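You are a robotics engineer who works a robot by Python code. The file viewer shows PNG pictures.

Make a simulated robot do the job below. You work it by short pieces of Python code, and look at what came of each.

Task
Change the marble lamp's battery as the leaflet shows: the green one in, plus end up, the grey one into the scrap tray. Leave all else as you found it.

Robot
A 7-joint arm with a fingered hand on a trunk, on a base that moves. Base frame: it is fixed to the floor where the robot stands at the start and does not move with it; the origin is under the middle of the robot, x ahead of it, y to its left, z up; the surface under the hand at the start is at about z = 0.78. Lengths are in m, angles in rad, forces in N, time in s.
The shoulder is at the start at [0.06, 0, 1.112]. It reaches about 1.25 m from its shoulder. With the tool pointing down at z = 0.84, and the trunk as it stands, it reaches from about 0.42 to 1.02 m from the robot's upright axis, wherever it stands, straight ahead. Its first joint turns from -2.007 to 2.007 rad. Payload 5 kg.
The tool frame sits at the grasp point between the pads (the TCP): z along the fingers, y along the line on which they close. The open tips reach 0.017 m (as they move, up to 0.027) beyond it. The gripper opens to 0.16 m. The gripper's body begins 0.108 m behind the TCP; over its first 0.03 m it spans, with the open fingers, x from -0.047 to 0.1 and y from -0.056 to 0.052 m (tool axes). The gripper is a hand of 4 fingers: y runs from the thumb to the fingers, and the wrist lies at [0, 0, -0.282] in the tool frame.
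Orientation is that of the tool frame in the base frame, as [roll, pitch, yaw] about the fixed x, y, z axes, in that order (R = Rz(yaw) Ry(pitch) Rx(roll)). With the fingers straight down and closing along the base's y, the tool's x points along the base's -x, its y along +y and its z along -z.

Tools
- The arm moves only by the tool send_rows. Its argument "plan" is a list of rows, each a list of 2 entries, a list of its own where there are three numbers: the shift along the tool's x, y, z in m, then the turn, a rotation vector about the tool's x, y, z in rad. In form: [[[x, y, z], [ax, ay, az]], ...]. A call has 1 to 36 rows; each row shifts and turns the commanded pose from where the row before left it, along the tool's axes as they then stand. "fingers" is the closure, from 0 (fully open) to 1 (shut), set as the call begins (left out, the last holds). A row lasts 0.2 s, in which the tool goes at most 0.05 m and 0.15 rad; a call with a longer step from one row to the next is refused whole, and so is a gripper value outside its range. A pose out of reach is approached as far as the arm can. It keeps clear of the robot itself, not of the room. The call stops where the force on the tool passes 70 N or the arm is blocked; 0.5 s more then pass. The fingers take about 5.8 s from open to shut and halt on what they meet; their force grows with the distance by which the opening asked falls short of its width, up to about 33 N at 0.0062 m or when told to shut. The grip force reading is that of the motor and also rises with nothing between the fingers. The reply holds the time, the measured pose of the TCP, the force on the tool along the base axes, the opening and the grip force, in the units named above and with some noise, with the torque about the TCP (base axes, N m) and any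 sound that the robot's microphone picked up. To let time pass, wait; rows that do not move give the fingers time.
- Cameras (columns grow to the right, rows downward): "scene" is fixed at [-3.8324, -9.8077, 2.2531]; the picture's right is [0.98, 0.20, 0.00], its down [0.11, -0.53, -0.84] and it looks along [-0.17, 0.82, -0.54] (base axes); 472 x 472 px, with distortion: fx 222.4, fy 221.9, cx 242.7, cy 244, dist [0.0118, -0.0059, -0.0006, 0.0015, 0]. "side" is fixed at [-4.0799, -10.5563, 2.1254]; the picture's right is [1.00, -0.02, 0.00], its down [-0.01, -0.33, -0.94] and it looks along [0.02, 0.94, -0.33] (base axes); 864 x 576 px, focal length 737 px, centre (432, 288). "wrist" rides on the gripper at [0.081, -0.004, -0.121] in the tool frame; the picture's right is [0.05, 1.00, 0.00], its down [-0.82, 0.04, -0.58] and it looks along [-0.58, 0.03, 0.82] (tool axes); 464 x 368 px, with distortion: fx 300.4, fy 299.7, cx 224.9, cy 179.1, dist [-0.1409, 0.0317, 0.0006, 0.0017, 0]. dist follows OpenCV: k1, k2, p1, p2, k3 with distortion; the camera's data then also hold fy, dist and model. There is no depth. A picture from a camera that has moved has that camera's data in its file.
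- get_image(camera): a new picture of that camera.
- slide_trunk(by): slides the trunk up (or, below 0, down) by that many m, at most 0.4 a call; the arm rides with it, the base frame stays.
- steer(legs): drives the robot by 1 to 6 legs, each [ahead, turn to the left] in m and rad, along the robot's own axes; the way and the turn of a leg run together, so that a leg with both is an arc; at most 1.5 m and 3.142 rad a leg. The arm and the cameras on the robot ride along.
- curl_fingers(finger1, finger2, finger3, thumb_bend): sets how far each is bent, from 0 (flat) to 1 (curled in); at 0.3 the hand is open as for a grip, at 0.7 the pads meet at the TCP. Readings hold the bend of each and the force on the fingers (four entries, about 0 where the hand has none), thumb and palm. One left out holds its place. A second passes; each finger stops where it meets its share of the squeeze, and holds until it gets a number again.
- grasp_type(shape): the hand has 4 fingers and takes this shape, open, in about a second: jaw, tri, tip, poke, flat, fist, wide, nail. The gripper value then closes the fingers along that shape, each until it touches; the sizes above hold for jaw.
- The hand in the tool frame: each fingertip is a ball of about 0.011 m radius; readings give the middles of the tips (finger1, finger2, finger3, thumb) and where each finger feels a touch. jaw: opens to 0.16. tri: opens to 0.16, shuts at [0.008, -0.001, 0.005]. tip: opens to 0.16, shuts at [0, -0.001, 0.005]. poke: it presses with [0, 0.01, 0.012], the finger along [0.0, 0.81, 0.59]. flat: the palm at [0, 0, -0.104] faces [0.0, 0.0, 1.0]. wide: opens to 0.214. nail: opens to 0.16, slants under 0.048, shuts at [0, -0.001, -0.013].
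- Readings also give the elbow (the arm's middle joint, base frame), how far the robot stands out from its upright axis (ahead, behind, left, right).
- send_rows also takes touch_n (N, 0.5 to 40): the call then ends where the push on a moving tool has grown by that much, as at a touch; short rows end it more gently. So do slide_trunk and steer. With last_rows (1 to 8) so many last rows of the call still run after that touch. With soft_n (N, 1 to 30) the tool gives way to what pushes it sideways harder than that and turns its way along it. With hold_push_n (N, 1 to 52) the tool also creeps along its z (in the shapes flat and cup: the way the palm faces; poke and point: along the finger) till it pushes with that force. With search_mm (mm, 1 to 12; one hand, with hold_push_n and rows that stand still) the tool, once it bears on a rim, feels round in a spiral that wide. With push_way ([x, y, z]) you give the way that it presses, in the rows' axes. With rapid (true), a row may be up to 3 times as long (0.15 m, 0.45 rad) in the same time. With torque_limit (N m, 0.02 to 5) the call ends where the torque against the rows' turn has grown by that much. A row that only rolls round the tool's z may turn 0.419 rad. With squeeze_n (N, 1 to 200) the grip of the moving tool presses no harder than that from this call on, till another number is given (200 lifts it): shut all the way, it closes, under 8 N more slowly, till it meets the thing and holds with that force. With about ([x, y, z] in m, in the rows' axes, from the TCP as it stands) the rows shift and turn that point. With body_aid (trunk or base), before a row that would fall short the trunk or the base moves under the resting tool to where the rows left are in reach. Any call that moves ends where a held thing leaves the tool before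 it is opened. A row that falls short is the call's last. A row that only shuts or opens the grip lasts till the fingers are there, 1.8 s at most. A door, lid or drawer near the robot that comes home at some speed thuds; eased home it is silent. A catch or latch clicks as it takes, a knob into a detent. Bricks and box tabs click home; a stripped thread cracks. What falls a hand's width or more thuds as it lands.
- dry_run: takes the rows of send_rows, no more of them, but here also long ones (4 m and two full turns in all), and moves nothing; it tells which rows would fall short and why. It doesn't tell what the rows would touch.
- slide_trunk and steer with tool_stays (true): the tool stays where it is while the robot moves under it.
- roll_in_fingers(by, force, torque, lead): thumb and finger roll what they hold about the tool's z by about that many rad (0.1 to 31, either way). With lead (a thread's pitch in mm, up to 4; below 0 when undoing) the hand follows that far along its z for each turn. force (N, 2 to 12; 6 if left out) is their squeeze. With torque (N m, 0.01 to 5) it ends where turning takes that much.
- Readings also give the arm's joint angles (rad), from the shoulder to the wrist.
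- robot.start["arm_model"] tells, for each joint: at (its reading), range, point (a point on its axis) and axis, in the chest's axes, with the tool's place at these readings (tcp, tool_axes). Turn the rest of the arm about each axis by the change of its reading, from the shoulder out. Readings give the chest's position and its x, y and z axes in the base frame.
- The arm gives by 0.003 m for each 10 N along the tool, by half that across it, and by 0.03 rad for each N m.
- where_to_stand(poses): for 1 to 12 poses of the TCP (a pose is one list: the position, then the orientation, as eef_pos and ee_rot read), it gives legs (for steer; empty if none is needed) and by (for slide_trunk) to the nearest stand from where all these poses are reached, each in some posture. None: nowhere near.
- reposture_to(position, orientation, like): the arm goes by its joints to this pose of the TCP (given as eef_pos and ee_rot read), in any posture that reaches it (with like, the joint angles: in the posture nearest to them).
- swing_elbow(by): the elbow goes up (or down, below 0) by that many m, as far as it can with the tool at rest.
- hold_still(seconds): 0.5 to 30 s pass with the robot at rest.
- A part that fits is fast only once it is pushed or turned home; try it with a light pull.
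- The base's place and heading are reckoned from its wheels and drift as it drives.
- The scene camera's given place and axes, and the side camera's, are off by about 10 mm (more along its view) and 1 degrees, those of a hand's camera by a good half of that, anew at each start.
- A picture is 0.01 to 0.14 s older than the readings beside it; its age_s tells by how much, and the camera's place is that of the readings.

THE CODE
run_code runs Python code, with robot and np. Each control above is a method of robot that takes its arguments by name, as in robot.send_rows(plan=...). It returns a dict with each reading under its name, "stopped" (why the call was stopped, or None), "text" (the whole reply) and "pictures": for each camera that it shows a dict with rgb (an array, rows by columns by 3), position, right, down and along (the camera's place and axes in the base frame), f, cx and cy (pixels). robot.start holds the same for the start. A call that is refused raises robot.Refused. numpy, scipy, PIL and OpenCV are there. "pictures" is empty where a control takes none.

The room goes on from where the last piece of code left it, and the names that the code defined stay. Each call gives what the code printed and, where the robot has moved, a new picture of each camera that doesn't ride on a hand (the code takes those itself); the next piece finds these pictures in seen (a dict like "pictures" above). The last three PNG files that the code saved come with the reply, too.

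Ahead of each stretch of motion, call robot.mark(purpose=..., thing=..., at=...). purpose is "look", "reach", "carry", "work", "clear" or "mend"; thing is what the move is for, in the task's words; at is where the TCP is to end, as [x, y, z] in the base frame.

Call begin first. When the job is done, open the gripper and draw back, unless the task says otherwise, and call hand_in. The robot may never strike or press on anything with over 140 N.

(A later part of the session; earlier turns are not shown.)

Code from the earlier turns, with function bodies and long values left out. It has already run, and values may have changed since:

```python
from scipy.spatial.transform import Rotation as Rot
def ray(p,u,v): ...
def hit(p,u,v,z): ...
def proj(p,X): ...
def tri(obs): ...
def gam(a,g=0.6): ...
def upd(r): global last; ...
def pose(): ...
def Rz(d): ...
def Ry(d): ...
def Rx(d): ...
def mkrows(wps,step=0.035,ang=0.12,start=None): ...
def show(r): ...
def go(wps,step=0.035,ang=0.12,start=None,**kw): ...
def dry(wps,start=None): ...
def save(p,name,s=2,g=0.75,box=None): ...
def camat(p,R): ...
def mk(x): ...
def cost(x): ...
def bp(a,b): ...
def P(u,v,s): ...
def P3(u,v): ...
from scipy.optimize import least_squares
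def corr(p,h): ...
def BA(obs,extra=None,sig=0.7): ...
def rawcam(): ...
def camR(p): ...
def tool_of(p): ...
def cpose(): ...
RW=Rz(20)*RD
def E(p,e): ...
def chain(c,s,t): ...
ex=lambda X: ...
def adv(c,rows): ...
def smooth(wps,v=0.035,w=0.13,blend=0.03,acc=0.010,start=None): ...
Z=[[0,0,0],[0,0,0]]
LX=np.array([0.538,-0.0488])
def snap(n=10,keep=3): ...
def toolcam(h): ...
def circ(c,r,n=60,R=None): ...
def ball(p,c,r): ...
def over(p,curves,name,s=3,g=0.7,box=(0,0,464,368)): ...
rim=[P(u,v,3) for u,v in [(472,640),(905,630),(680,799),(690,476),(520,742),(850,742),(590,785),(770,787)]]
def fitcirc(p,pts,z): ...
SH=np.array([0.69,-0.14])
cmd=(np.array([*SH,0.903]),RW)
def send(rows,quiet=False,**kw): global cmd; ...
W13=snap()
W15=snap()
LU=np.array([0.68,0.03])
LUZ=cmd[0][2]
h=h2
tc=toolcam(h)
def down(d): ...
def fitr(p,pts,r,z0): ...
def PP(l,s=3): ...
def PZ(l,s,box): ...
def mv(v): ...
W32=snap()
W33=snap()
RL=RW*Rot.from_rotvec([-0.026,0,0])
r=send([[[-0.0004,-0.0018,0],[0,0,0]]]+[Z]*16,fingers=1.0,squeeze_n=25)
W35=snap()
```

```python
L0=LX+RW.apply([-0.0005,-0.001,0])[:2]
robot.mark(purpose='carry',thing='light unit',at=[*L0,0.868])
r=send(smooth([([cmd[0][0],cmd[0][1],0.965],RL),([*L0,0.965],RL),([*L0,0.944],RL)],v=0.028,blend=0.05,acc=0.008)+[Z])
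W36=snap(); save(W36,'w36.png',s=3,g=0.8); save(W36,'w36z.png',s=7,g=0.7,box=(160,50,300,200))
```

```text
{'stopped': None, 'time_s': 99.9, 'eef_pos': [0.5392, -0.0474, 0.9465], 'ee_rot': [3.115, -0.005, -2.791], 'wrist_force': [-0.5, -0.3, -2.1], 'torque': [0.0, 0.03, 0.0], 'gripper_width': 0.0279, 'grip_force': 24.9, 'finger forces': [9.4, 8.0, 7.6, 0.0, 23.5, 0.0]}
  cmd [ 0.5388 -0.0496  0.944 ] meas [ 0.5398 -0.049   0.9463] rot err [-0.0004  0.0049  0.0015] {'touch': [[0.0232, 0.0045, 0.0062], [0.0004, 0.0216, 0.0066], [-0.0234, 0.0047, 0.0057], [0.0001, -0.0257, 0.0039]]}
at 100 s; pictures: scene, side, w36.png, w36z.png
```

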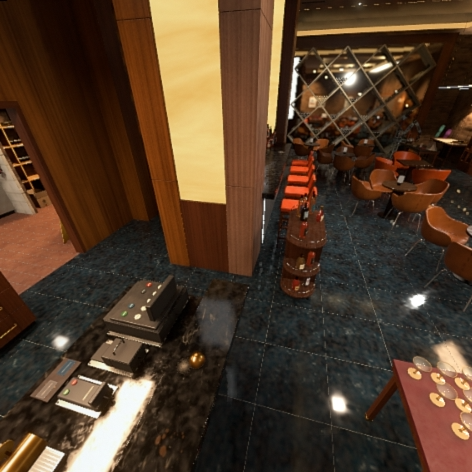

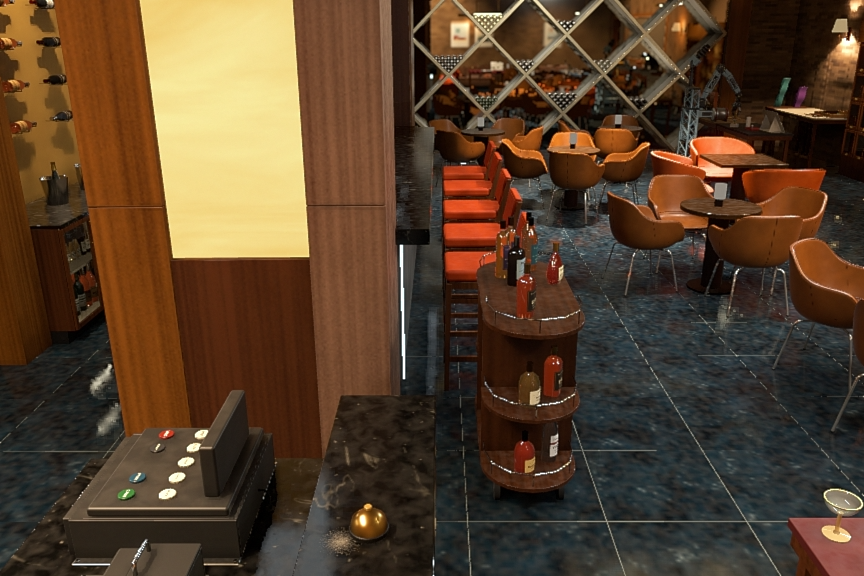

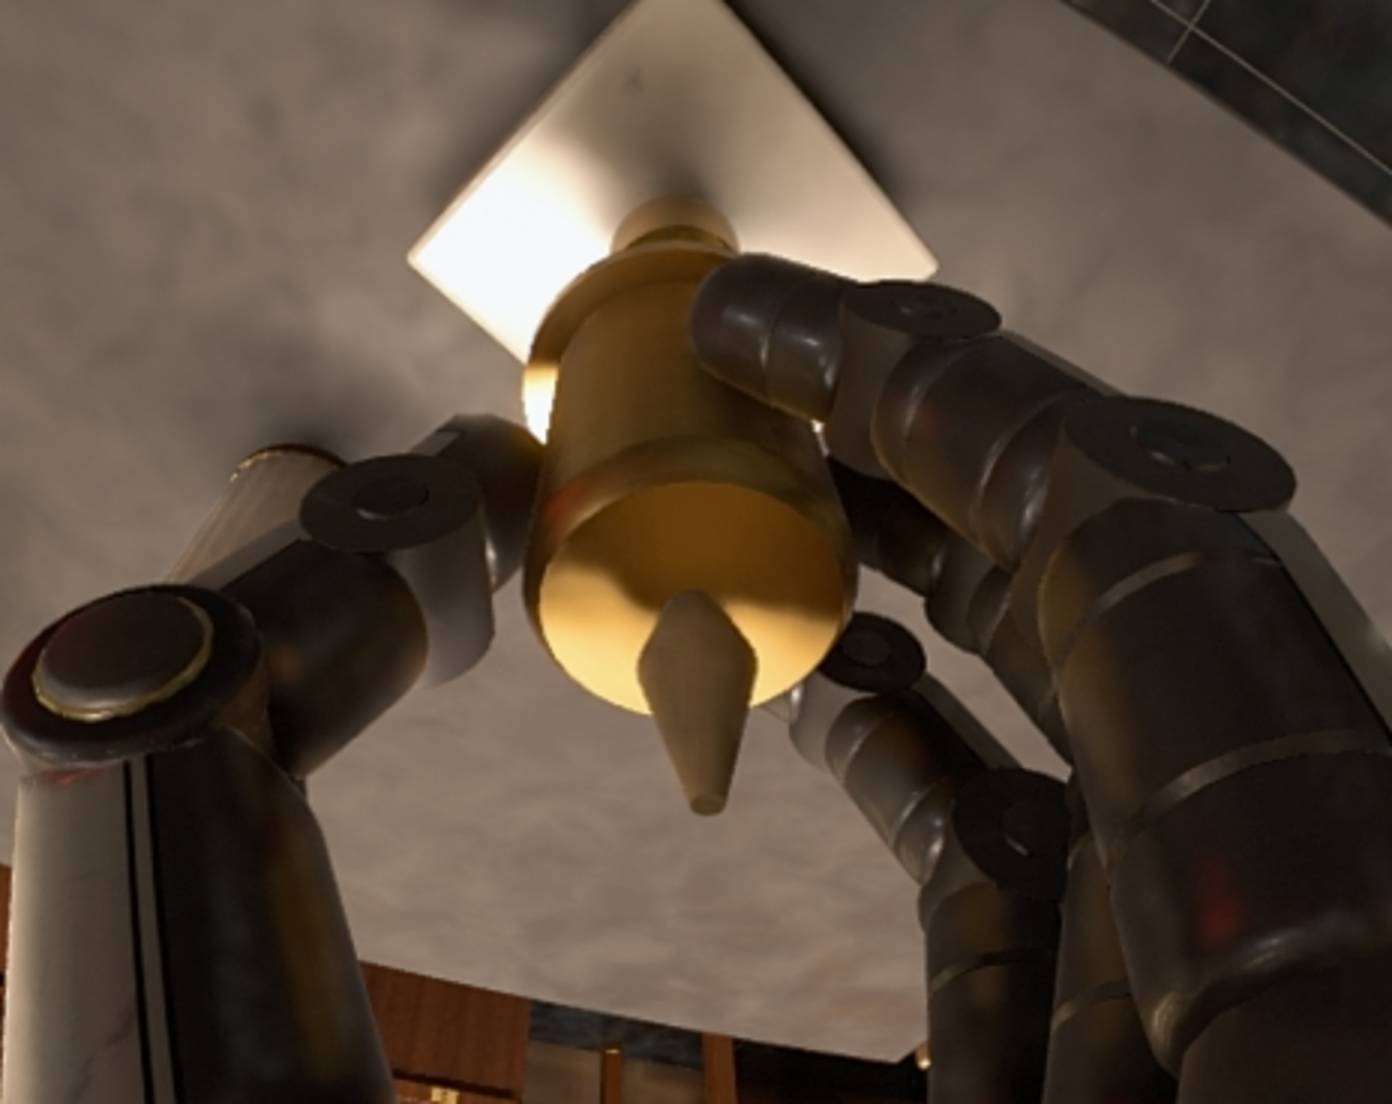

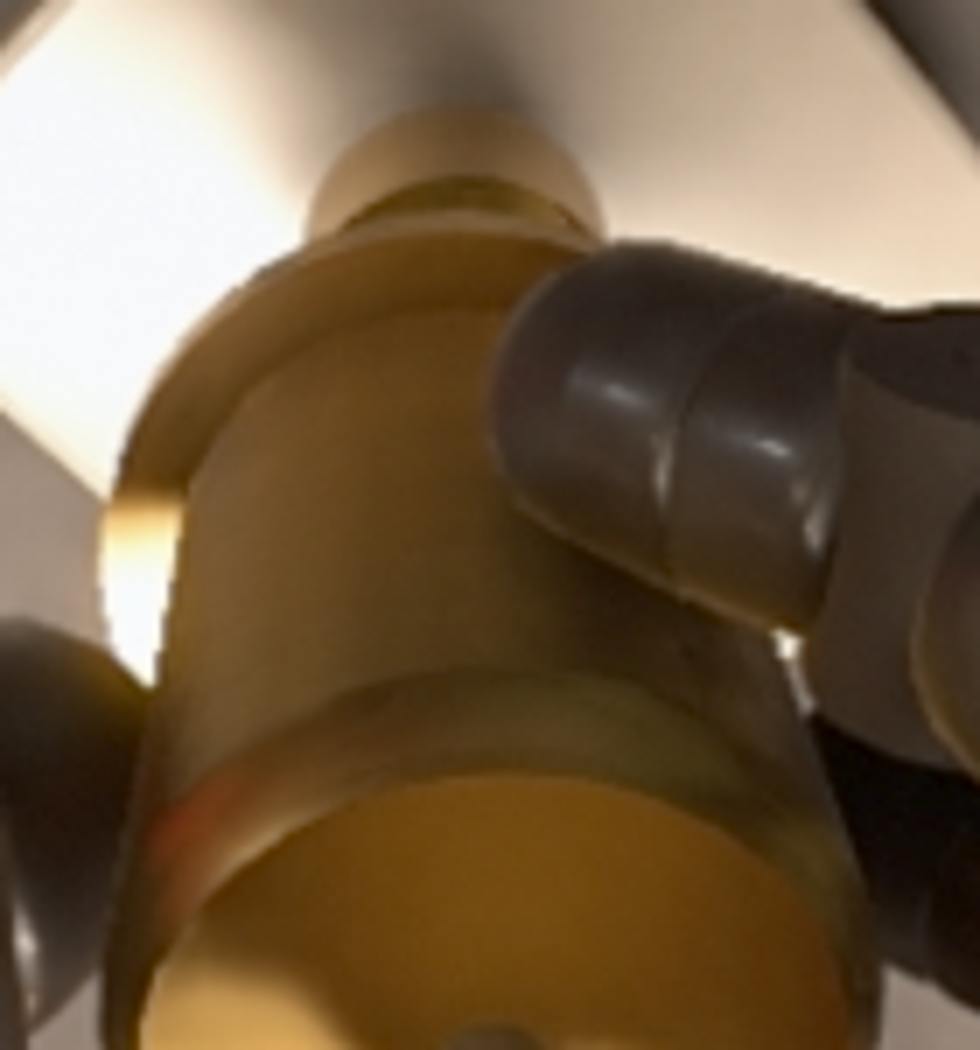

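```python
def fixr(p,pts,z,r):
    Q=np.array([hit(p,u,v,z)[:2] for u,v in pts]); s=least_squares(lambda x:np.linalg.norm(Q-x,axis=1)-r,tool_of(p)[0][:2]); return s.x
for W,fl,tip,top,cor,dz in [(W13,[(524,375),(677,238)],(680,806),[(527,595),(832,595),(680,479)],(318,373),0),(W36,[(522,390),(673,240)],(708,804),[(541,600),(846,600),(694,481)],(406,258),0.001)]:
    c=corr(W,h); zt=tool_of(W)[0][2]-dz
    k=hit(c,*P(*cor,3),0.8185)[:2]
    print('corner',k,'flange-corner',fixr(c,PP(fl),zt-0.048,0.0315)-k,'top',fitcirc(c,PP(top),zt+0.022)[0]-np.r_[k,0],'tip',hit(c,*P(*tip,3),zt+0.054)[:2]-k)
c=corr(W36,h);print(np.mean([hit(c,*P(u,v,3),0.8185) for u,v in [(406,258),(940,266)]],0))
over(W13,[],'a.png',s=7,box=(160,50,300,200))
```

```text
corner [ 0.5634 -0.1217] flange-corner [-0.0259  0.0717] top [-0.025   0.0723  0.0221] tip [-0.021   0.0736]
corner [ 0.5643 -0.121 ] flange-corner [-0.0238  0.0696] top [-0.0224  0.0715  0.0224] tip [-0.0189  0.0733]
[ 0.5373 -0.0496  0.8185]
at 100 s; pictures: a.png
```

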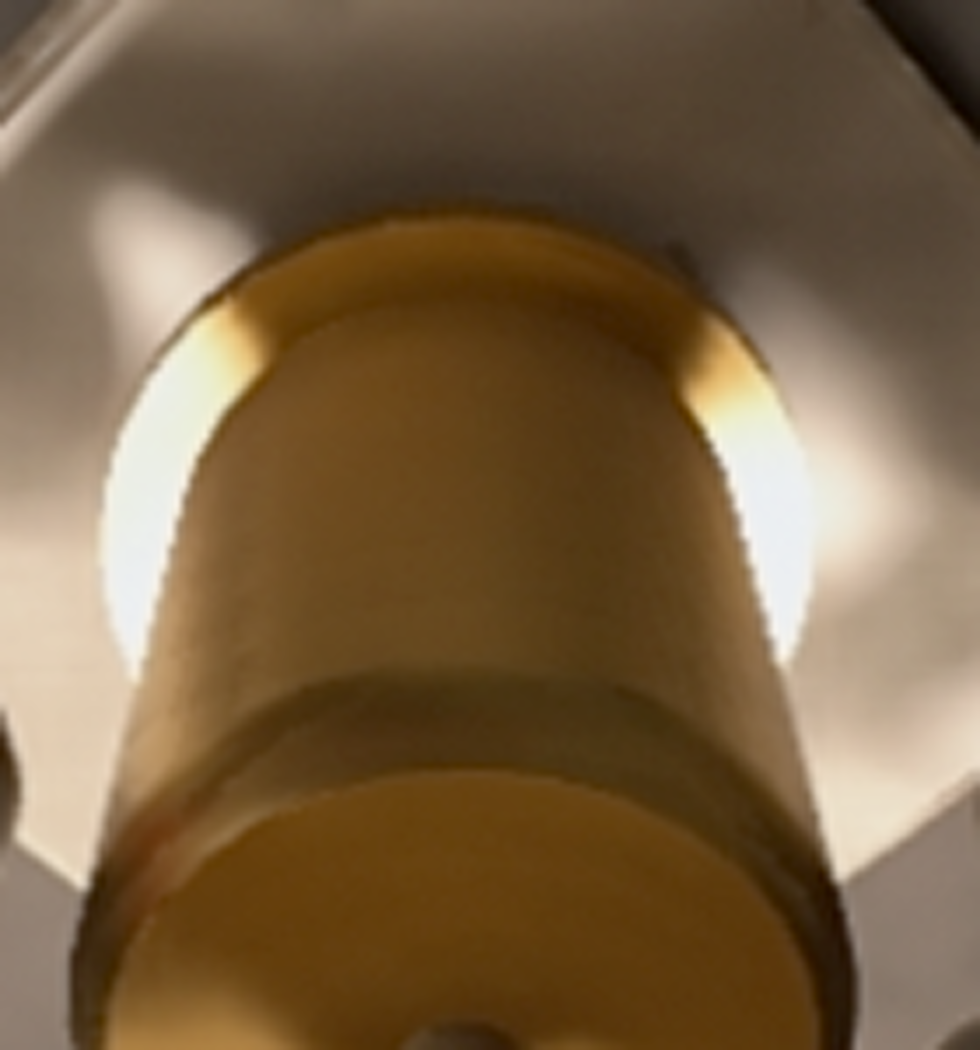

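```python
RL2=RW*Rot.from_rotvec([-0.038,0,0])
L1=L0+[-0.0015,0.0005]
r=send(mkrows([([*L1,0.906],RL2)],step=0.005,start=cmd),touch_n=4)
W37=snap(); save(W37,'w37.png',s=3,g=0.8)
```

```text
{'stopped': None, 'time_s': 101.9, 'eef_pos': [0.536, -0.0462, 0.9067], 'ee_rot': [3.108, -0.002, -2.793], 'wrist_force': [0.3, 0.1, -0.9], 'torque': [0.02, 0.0, 0.01], 'gripper_width': 0.0279, 'grip_force': 24.9, 'finger forces': [9.4, 8.1, 7.6, 0.1, 23.5, 0.1]}
  cmd [ 0.5373 -0.0491  0.906 ] meas [ 0.5358 -0.0476  0.907 ] rot err [-0.0044  0.0033 -0.0012] {'touch': [[0.0225, 0.004, 0.0062], [-0.0001, 0.0221, 0.0063], [-0.0242, 0.0051, 0.0053], [-0.0008, -0.0265, 0.0035]]}
at 102 s; pictures: scene, side, w37.png
```

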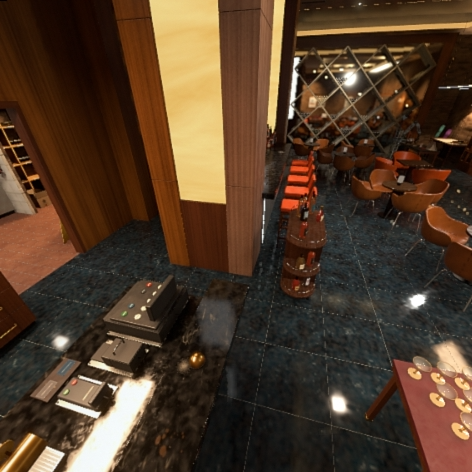

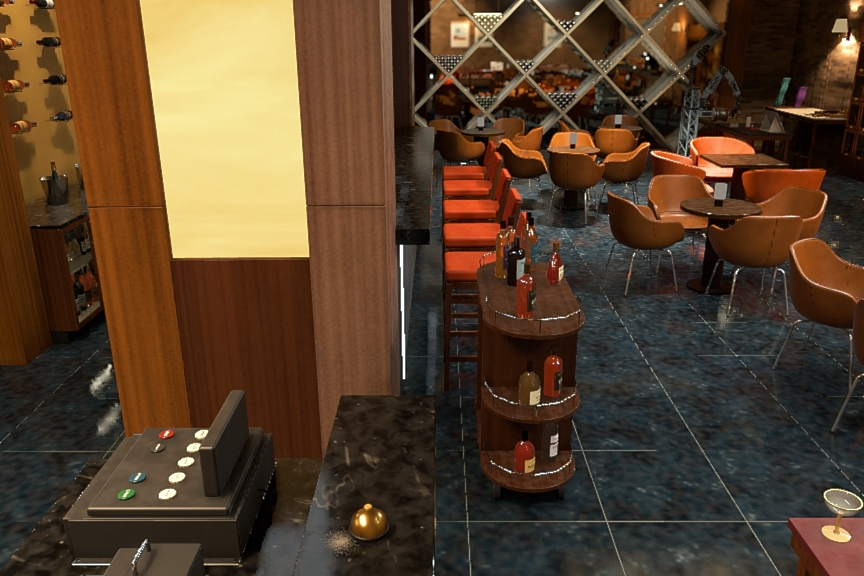

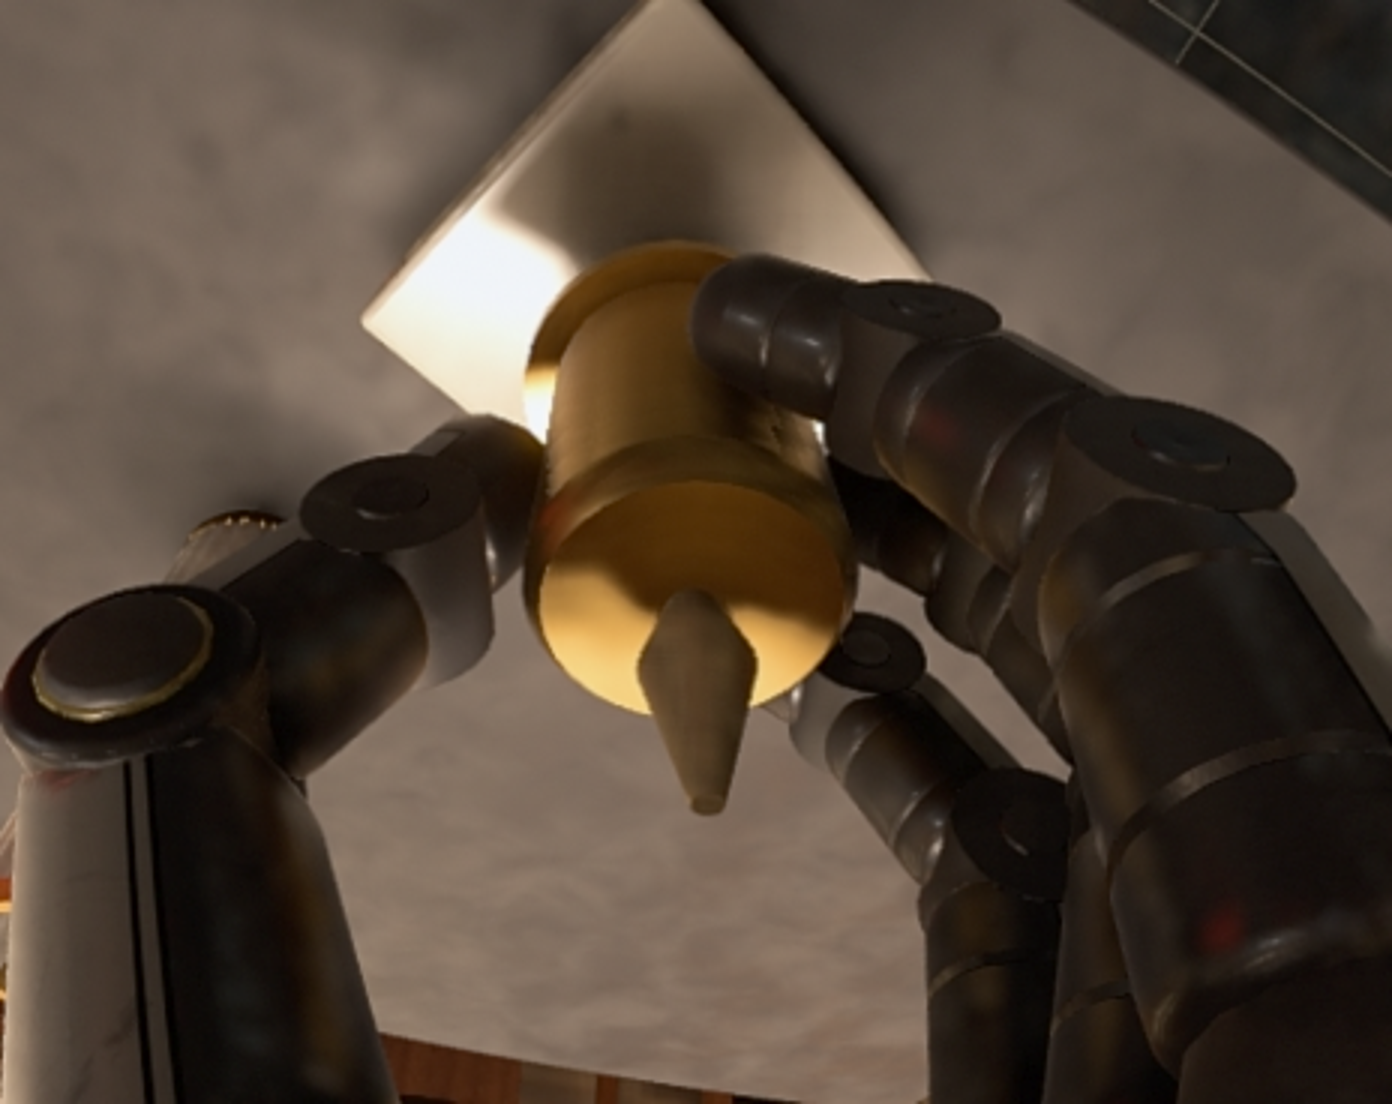

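```python
for W,fl,tip,top,cor,dz in [(W37,[(523,390),(673,240)],(708,804),[(541,600),(846,600),(694,481)],(359,321),0.001),(W15,[(522,380),(675,234)],(695,813),[(532,600),(838,600),(686,486)],(338,351),0.0)]:
    c=corr(W,h); zt=tool_of(W)[0][2]-dz
    k=hit(c,*P(*cor,3),0.8185)[:2]
    print('corner',k,'flange-corner',fixr(c,PP(fl),zt-0.048,0.0315)-k,'top',fitcirc(c,PP(top),zt+0.022)[0]-np.r_[k,0],'tip',hit(c,*P(*tip,3),zt+0.054)[:2]-k)
```

```text
corner [ 0.564  -0.1209] flange-corner [-0.0275  0.0715] top [-0.0259  0.0727  0.0224] tip [-0.0223  0.0742]
corner [ 0.5634 -0.1213] flange-corner [-0.0265  0.0705] top [-0.0242  0.073   0.0223] tip [-0.0206  0.0754]
at 102 s; pictures: none, as the robot has not moved
```

```python
r=send([mv([0.001,-0.0002,-0.003])]+[down(0.002)]*18,touch_n=5)
W38=snap(); save(W38,'w38.png',s=3,g=0.8)
```

```text
{'stopped': None, 'time_s': 106.2, 'eef_pos': [0.5379, -0.047, 0.8692], 'ee_rot': [3.108, -0.003, -2.793], 'wrist_force': [-0.4, -0.9, 2.3], 'torque': [-0.02, 0.07, 0.01], 'gripper_width': 0.0279, 'grip_force': 24.9, 'finger forces': [9.8, 8.5, 7.2, 0.1, 23.8, 0.0]}
  cmd [ 0.5383 -0.0493  0.867 ] meas [ 0.5368 -0.0466  0.8693] rot err [-0.0047  0.0015  0.0015] {'touch': [[0.0235, 0.0032, 0.0069], [-0.0002, 0.0224, 0.006], [-0.0233, 0.0056, 0.0065], [-0.0002, -0.0255, 0.0036]], 'heard': 'snap'}
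at 106 s; pictures: scene, side, w38.png
```

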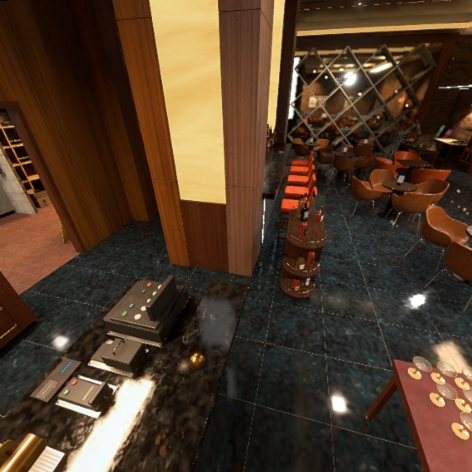

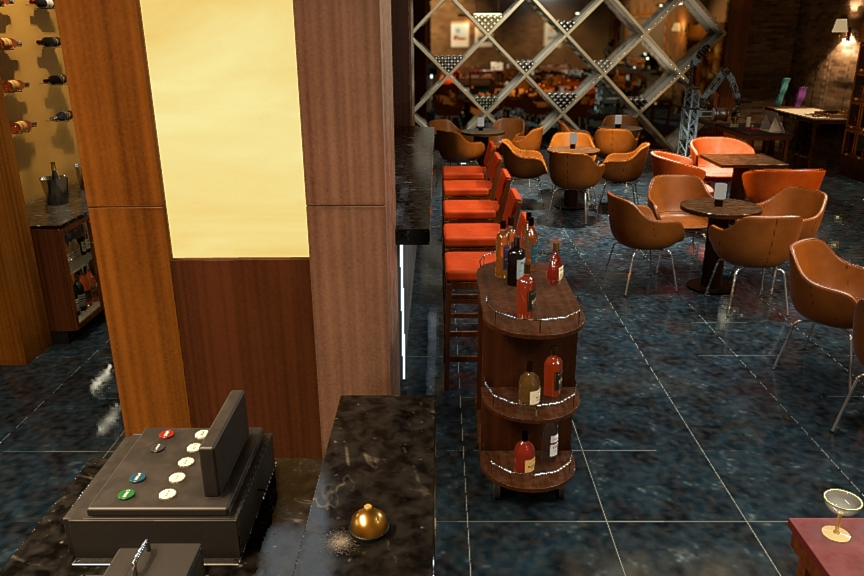

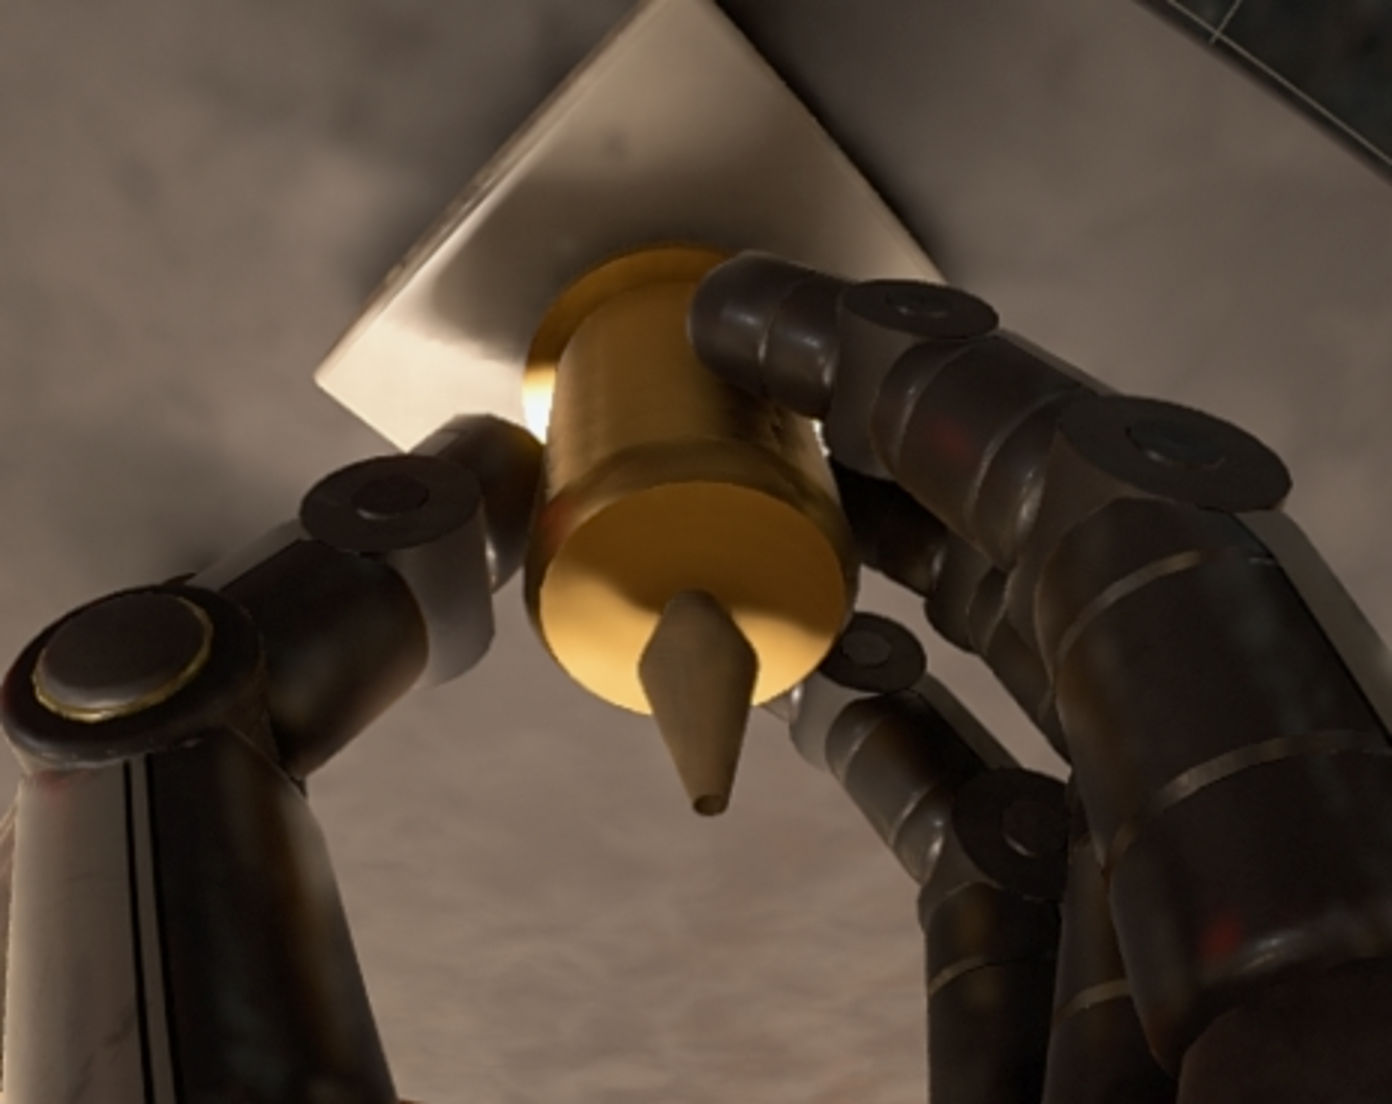

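```python
robot.mark(purpose='work',thing='light unit',at=[cmd[0][0],cmd[0][1],0.868])
r=send([down(0.001)]*3+[Z]*3)
r=send([down(-0.002)]*2+[down(-0.001)]+[Z]*4)
```

```text
{'stopped': None, 'time_s': 107.4, 'eef_pos': [0.5366, -0.0461, 0.8685], 'ee_rot': [3.107, -0.001, -2.791], 'wrist_force': [2.2, -0.4, 5.9], 'torque': [-0.04, 0.01, 0.01], 'gripper_width': 0.0279, 'grip_force': 25.4, 'finger forces': [10.3, 8.7, 8.2, 0.1, 24.5, 0.1]}
  cmd [ 0.5383 -0.0493  0.864 ] meas [ 0.5367 -0.0483  0.8689] rot err [-0.0045  0.001   0.0005] {'mean force': [2.36, -0.35, 5.37], 'touch': [[0.0233, 0.0044, 0.006], [-0.0002, 0.0221, 0.0059], [-0.0236, 0.0045, 0.0057], [0.0004, -0.0256, 0.004]]}
{'stopped': None, 'time_s': 108.9, 'eef_pos': [0.5365, -0.0462, 0.8689], 'ee_rot': [3.106, -0.003, -2.791], 'wrist_force': [3.9, -0.3, -5.0], 'torque': [0.05, 0.05, 0.03], 'gripper_width': 0.0279, 'grip_force': 24.8, 'finger forces': [9.8, 8.3, 8.0, 0.0, 23.5, 0.0]}
  cmd [ 0.5383 -0.0493  0.869 ] meas [ 0.5366 -0.0483  0.8694] rot err [-0.0029  0.0021  0.0008] {'mean force': [2.9, -0.28, -5.09], 'touch': [[0.0234, 0.0044, 0.007], [0.0003, 0.0221, 0.0061], [-0.0241, 0.0065, 0.0063], [0.001, -0.0257, 0.0046]]}
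at 109 s; pictures: scene, side
```

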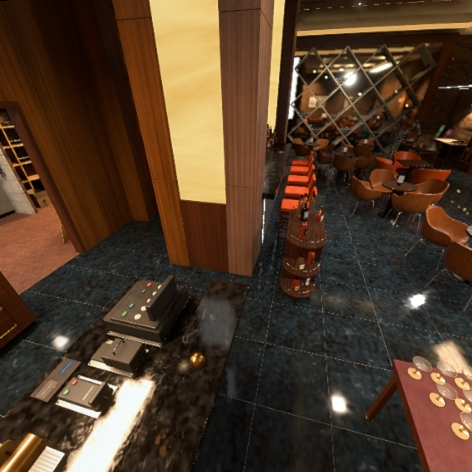

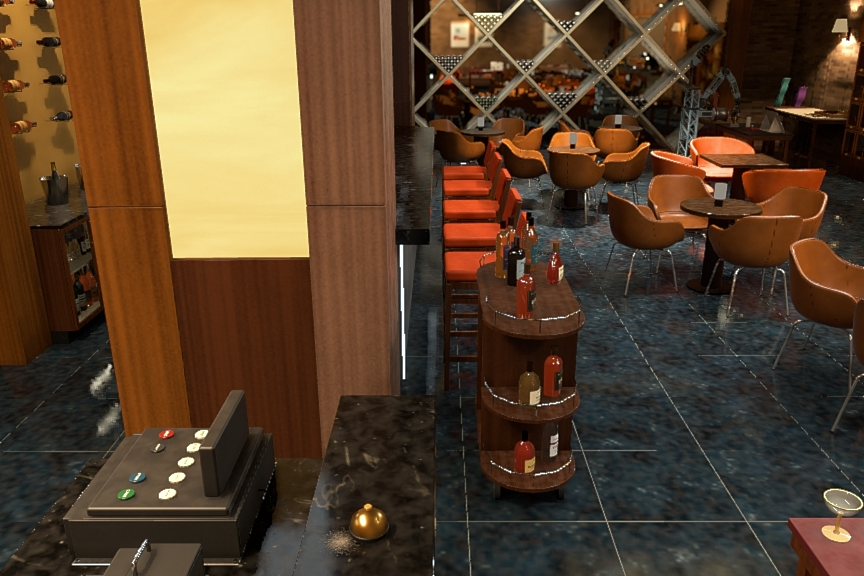

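```python
robot.mark(purpose='clear',thing='light unit',at=[cmd[0][0],cmd[0][1],0.975])
r=send([down(0.002)]+[Z]*2)
r=send([Z],fingers=0.48); print(r['text'])
W39=snap(); save(W39,'w39.png',s=3,g=0.8)
```

```text
{'stopped': None, 'time_s': 109.6, 'eef_pos': [0.5365, -0.0462, 0.8687], 'ee_rot': [3.108, -0.002, -2.791], 'wrist_force': [2.4, 0.3, -0.7], 'torque': [-0.01, -0.01, 0.01], 'gripper_width': 0.0279, 'grip_force': 25.0, 'finger forces': [9.9, 8.5, 8.2, 0.0, 23.9, 0.0]}
  cmd [ 0.5383 -0.0493  0.867 ] meas [ 0.5366 -0.0482  0.8692] rot err [-0.0034  0.0014  0.0006] {'mean force': [2.76, -0.14, 0.08], 'touch': [[0.0231, 0.0038, 0.0066], [-0.0001, 0.0216, 0.0059], [-0.0242, 0.0059, 0.0063], [-0.0007, -0.0259, 0.0037]]}
{'stopped': None, 'time_s': 112.2, 'eef_pos': [0.5369, -0.0462, 0.867], 'ee_rot': [3.109, -0.002, -2.793], 'wrist_force': [0.4, 0.1, -0.8], 'torque': [0.01, 0.02, -0.02], 'gripper_width': 0.0844, 'grip_force': 0.0, 'finger forces': [0.0, 0.0, 0.0, 0.1, 0.0, 0.0]}
  cmd [ 0.5383 -0.0493  0.867 ] meas [ 0.5363 -0.0465  0.8692] rot err [-0.0032  0.0007  0.0001] {'mean force': [0.74, 0.34, 0.73]}
time_s: 112.2
eef_pos: [0.5369, -0.0462, 0.867]
ee_rot: [3.109, -0.002, -2.793]
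wrist_force: [0.4, 0.1, -0.8]
mean force: [0.74, 0.34, 0.73]
torque: [0.01, 0.02, -0.02]
gripper_width: 0.0844
grip_force: 0.0
shape: jaw
bend: [0.5, 0.49, 0.49, 0.49]
finger forces: [0.0, 0.0, 0.0, 0.1, 0.0, 0.0]
fingertips: [[0.0307, 0.0522, 0.0062], [0.0, 0.0522, 0.0065], [-0.0297, 0.0519, 0.0061], [0.0, -0.0561, 0.0044]]
joint angles: [0.358, 0.447, 0.278, 2.271, -0.197, 0.464, -1.848]
elbow: [0.3025, -0.0772, 1.5447]
joints allow a turn about the tool's z of: [6.109, -2.094]
trunk travel left (down, up): [-0.468, 0.522]
robot x, y, heading: [-0.0013, -0.0018, -0.0]
stands out: [0.596, 0.31, 0.35, 0.35]
chest position: [0.0, 0.0006, 1.1128]
chest axes: [[1.0, 0.0, -0.0001], [0.0, 1.0, 0.0], [0.0001, 0.0, 1.0]]
at 112 s; pictures: scene, side, w39.png
```

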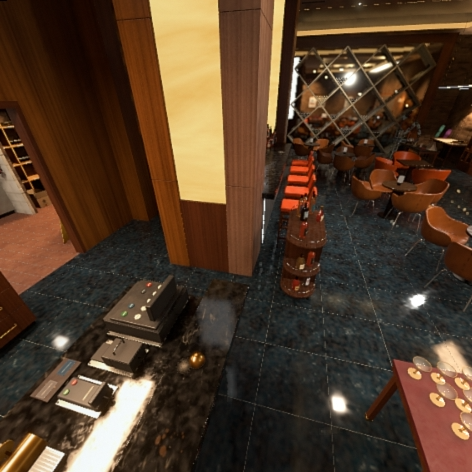

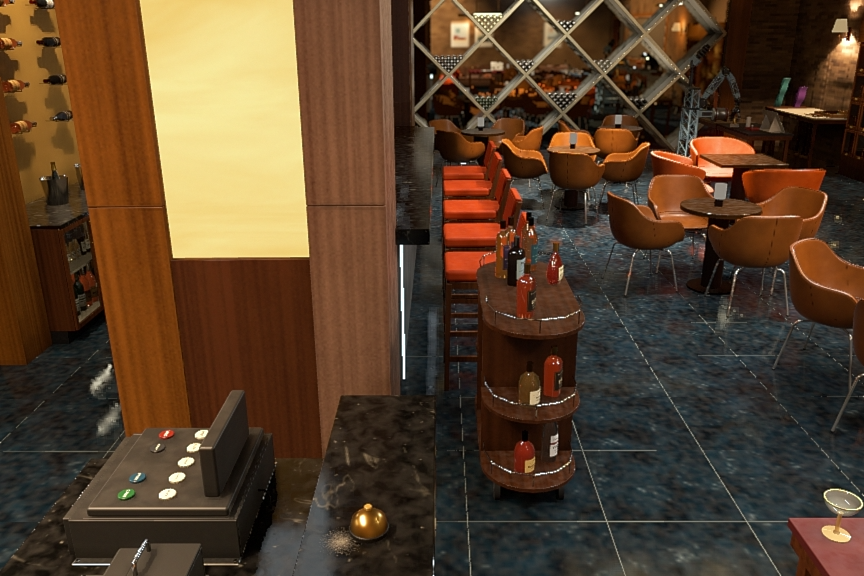

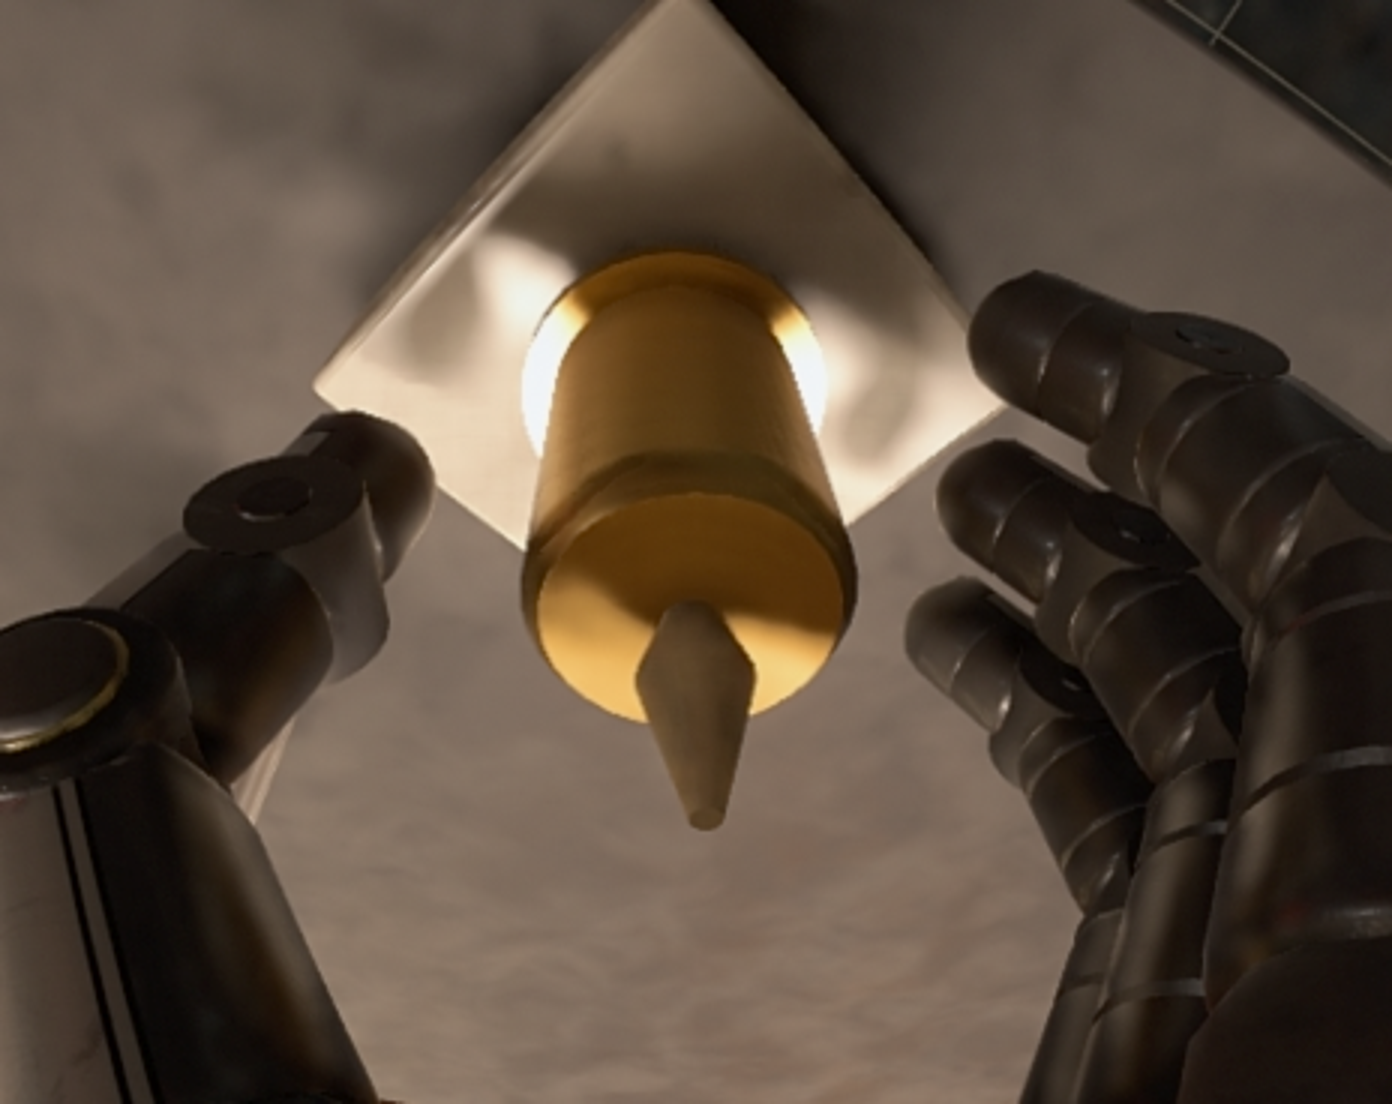

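```python
print('W6 rim',fitr(tc,rim,0.03,-0.03))
r11=PP([(315,400),(587,400),(452,298),(450,507)],2)
s11=fitr(tc,r11,0.03,-0.025); print('W11 rim',s11)
print('W10 rim',fitr(tc,PP([(321,405),(592,405),(457,307),(455,511)],2),0.03,-0.025))
S1=SH+RW.apply([s11[0]-0.0,s11[1]+0.002,0])[:2]; print(S1)
robot.mark(purpose='reach',thing='lamp shade',at=[*S1,0.896])
r=send(smooth([([cmd[0][0],cmd[0][1],0.98],RL),([*S1,0.98],RL),([*S1,0.896],RL)],v=0.028,blend=0.025,acc=0.008)+[Z],squeeze_n=15)
W40=snap(); save(W40,'w40.png',s=3,g=0.8)
```

```text
W6 rim [-0.0026 -0.0018 -0.0312]
W11 rim [-0.0037 -0.0031 -0.0222]
W10 rim [-0.0056 -0.0018 -0.0221]
[ 0.6939 -0.1398]
{'stopped': None, 'time_s': 115.9, 'eef_pos': [0.6944, -0.1389, 0.8966], 'ee_rot': [3.112, -0.002, -2.79], 'wrist_force': [0.0, -0.8, 0.3], 'torque': [0.0, -0.02, 0.02], 'gripper_width': 0.0832, 'grip_force': 0.0, 'finger forces': [0.0, 0.0, 0.1, 0.1, 0.0, 0.0]}
  cmd [ 0.6939 -0.1398  0.896 ] meas [ 0.6938 -0.1393  0.8963] rot err [ 0.0053 -0.001   0.0015] {}
at 116 s; pictures: scene, side, w40.png
```

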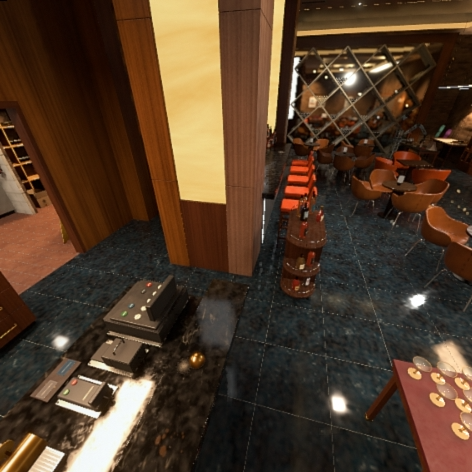

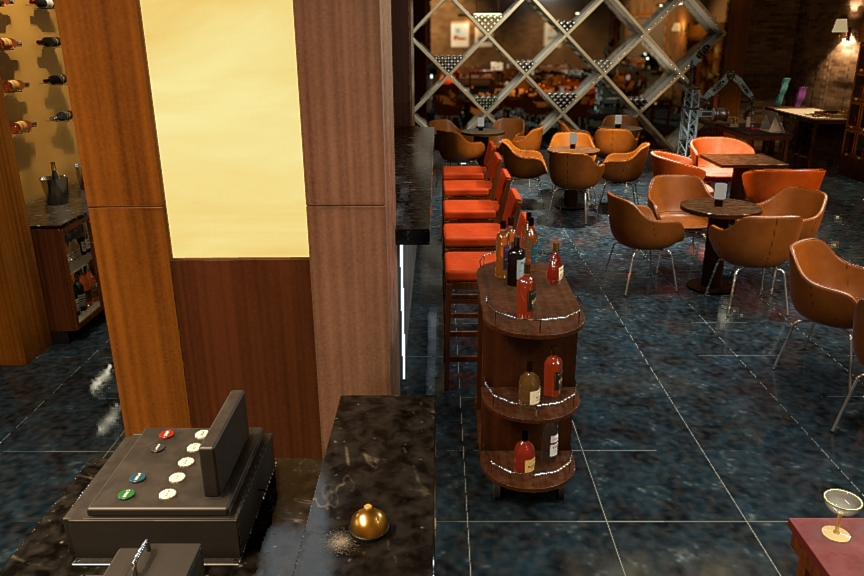

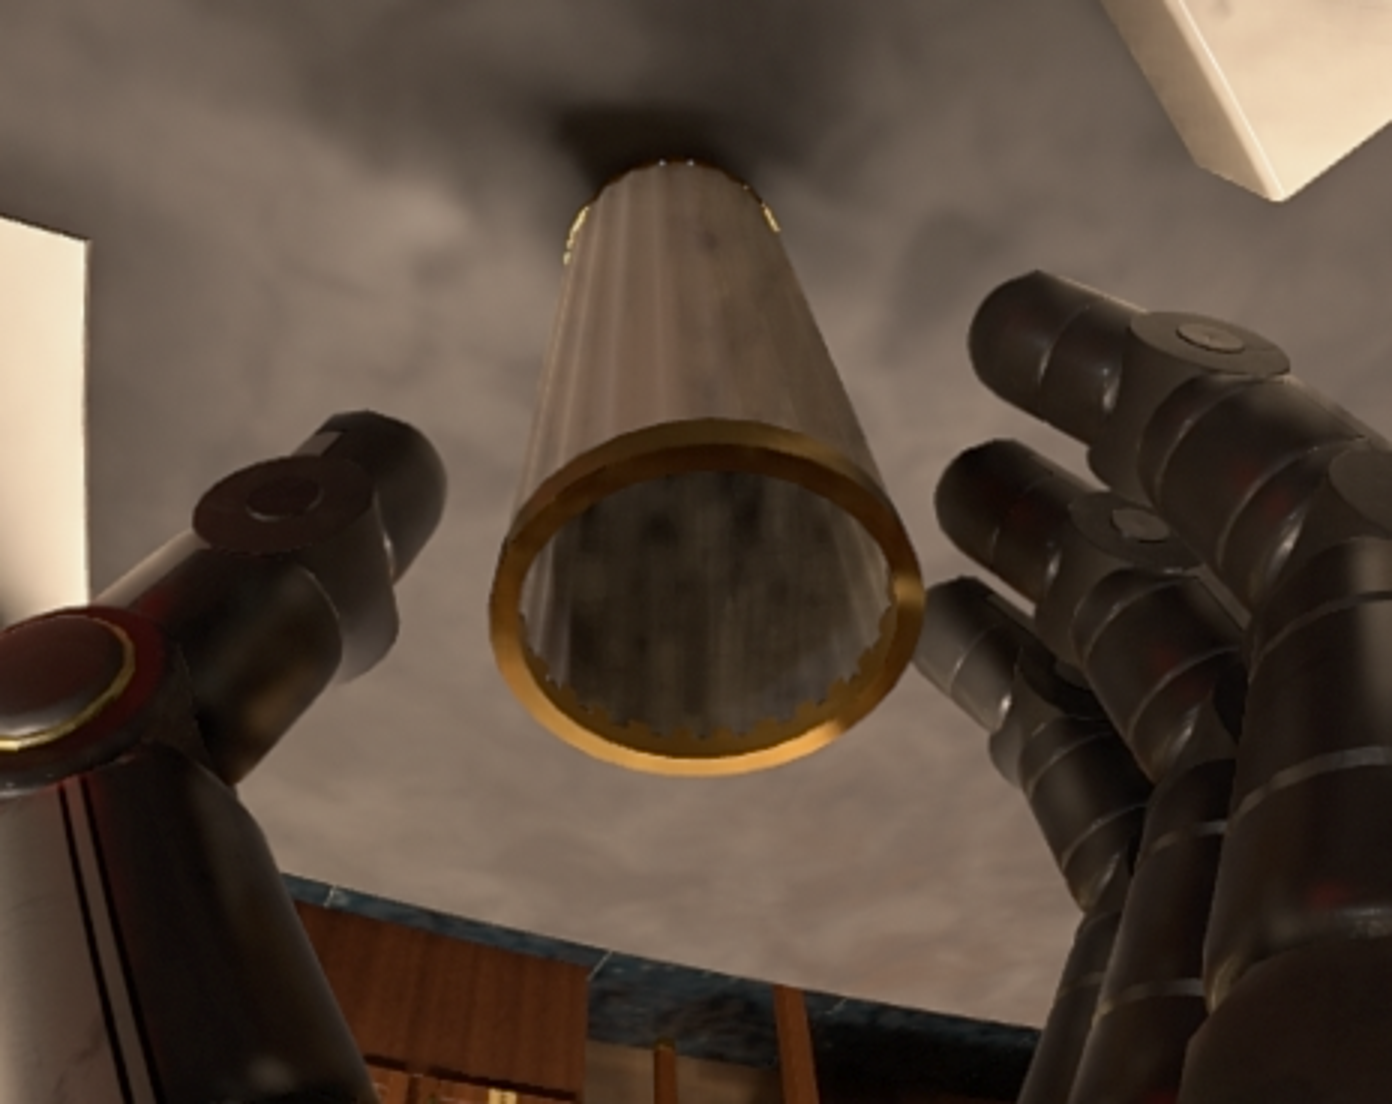

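```python
s40=fitr(tc,PP([(489,612),(925,600),(707,443),(700,776)]),0.03,-0.03); print(s40)
r=send([[[0.0016,0.0012,0],[0,0,0]]]*2+[Z]*17,fingers=1.0,squeeze_n=15); print(r['fingertips'])
W41=snap(); save(W41,'w41.png',s=3,g=0.8)
```

```text
[ 0.0011  0.0008 -0.0293]
{'stopped': None, 'time_s': 120.2, 'eef_pos': [0.6896, -0.1363, 0.8954], 'ee_rot': [3.112, 0.0, -2.79], 'wrist_force': [0.4, -0.2, 0.1], 'torque': [0.0, 0.02, -0.02], 'gripper_width': 0.0401, 'grip_force': 13.9, 'finger forces': [5.7, 1.9, 5.1, 0.0, 10.8, 0.1]}
  cmd [ 0.6901 -0.1386  0.8961] meas [ 0.6884 -0.1385  0.897 ] rot err [0.0039 0.0002 0.0005] {'mean force': [0.07, -0.2, 0.09], 'touch': [[0.0233, 0.0089, 0.0065], [0.001, 0.025, 0.0048], [-0.0223, 0.0173, 0.0059], [-0.0002, -0.0311, 0.0045]]}
[[0.0298, 0.0135, 0.0066], [0.0006, 0.0346, 0.0067], [-0.0306, 0.0211, 0.0056], [-0.0001, -0.0408, 0.0036]]
at 120 s; pictures: scene, side, w41.png
```

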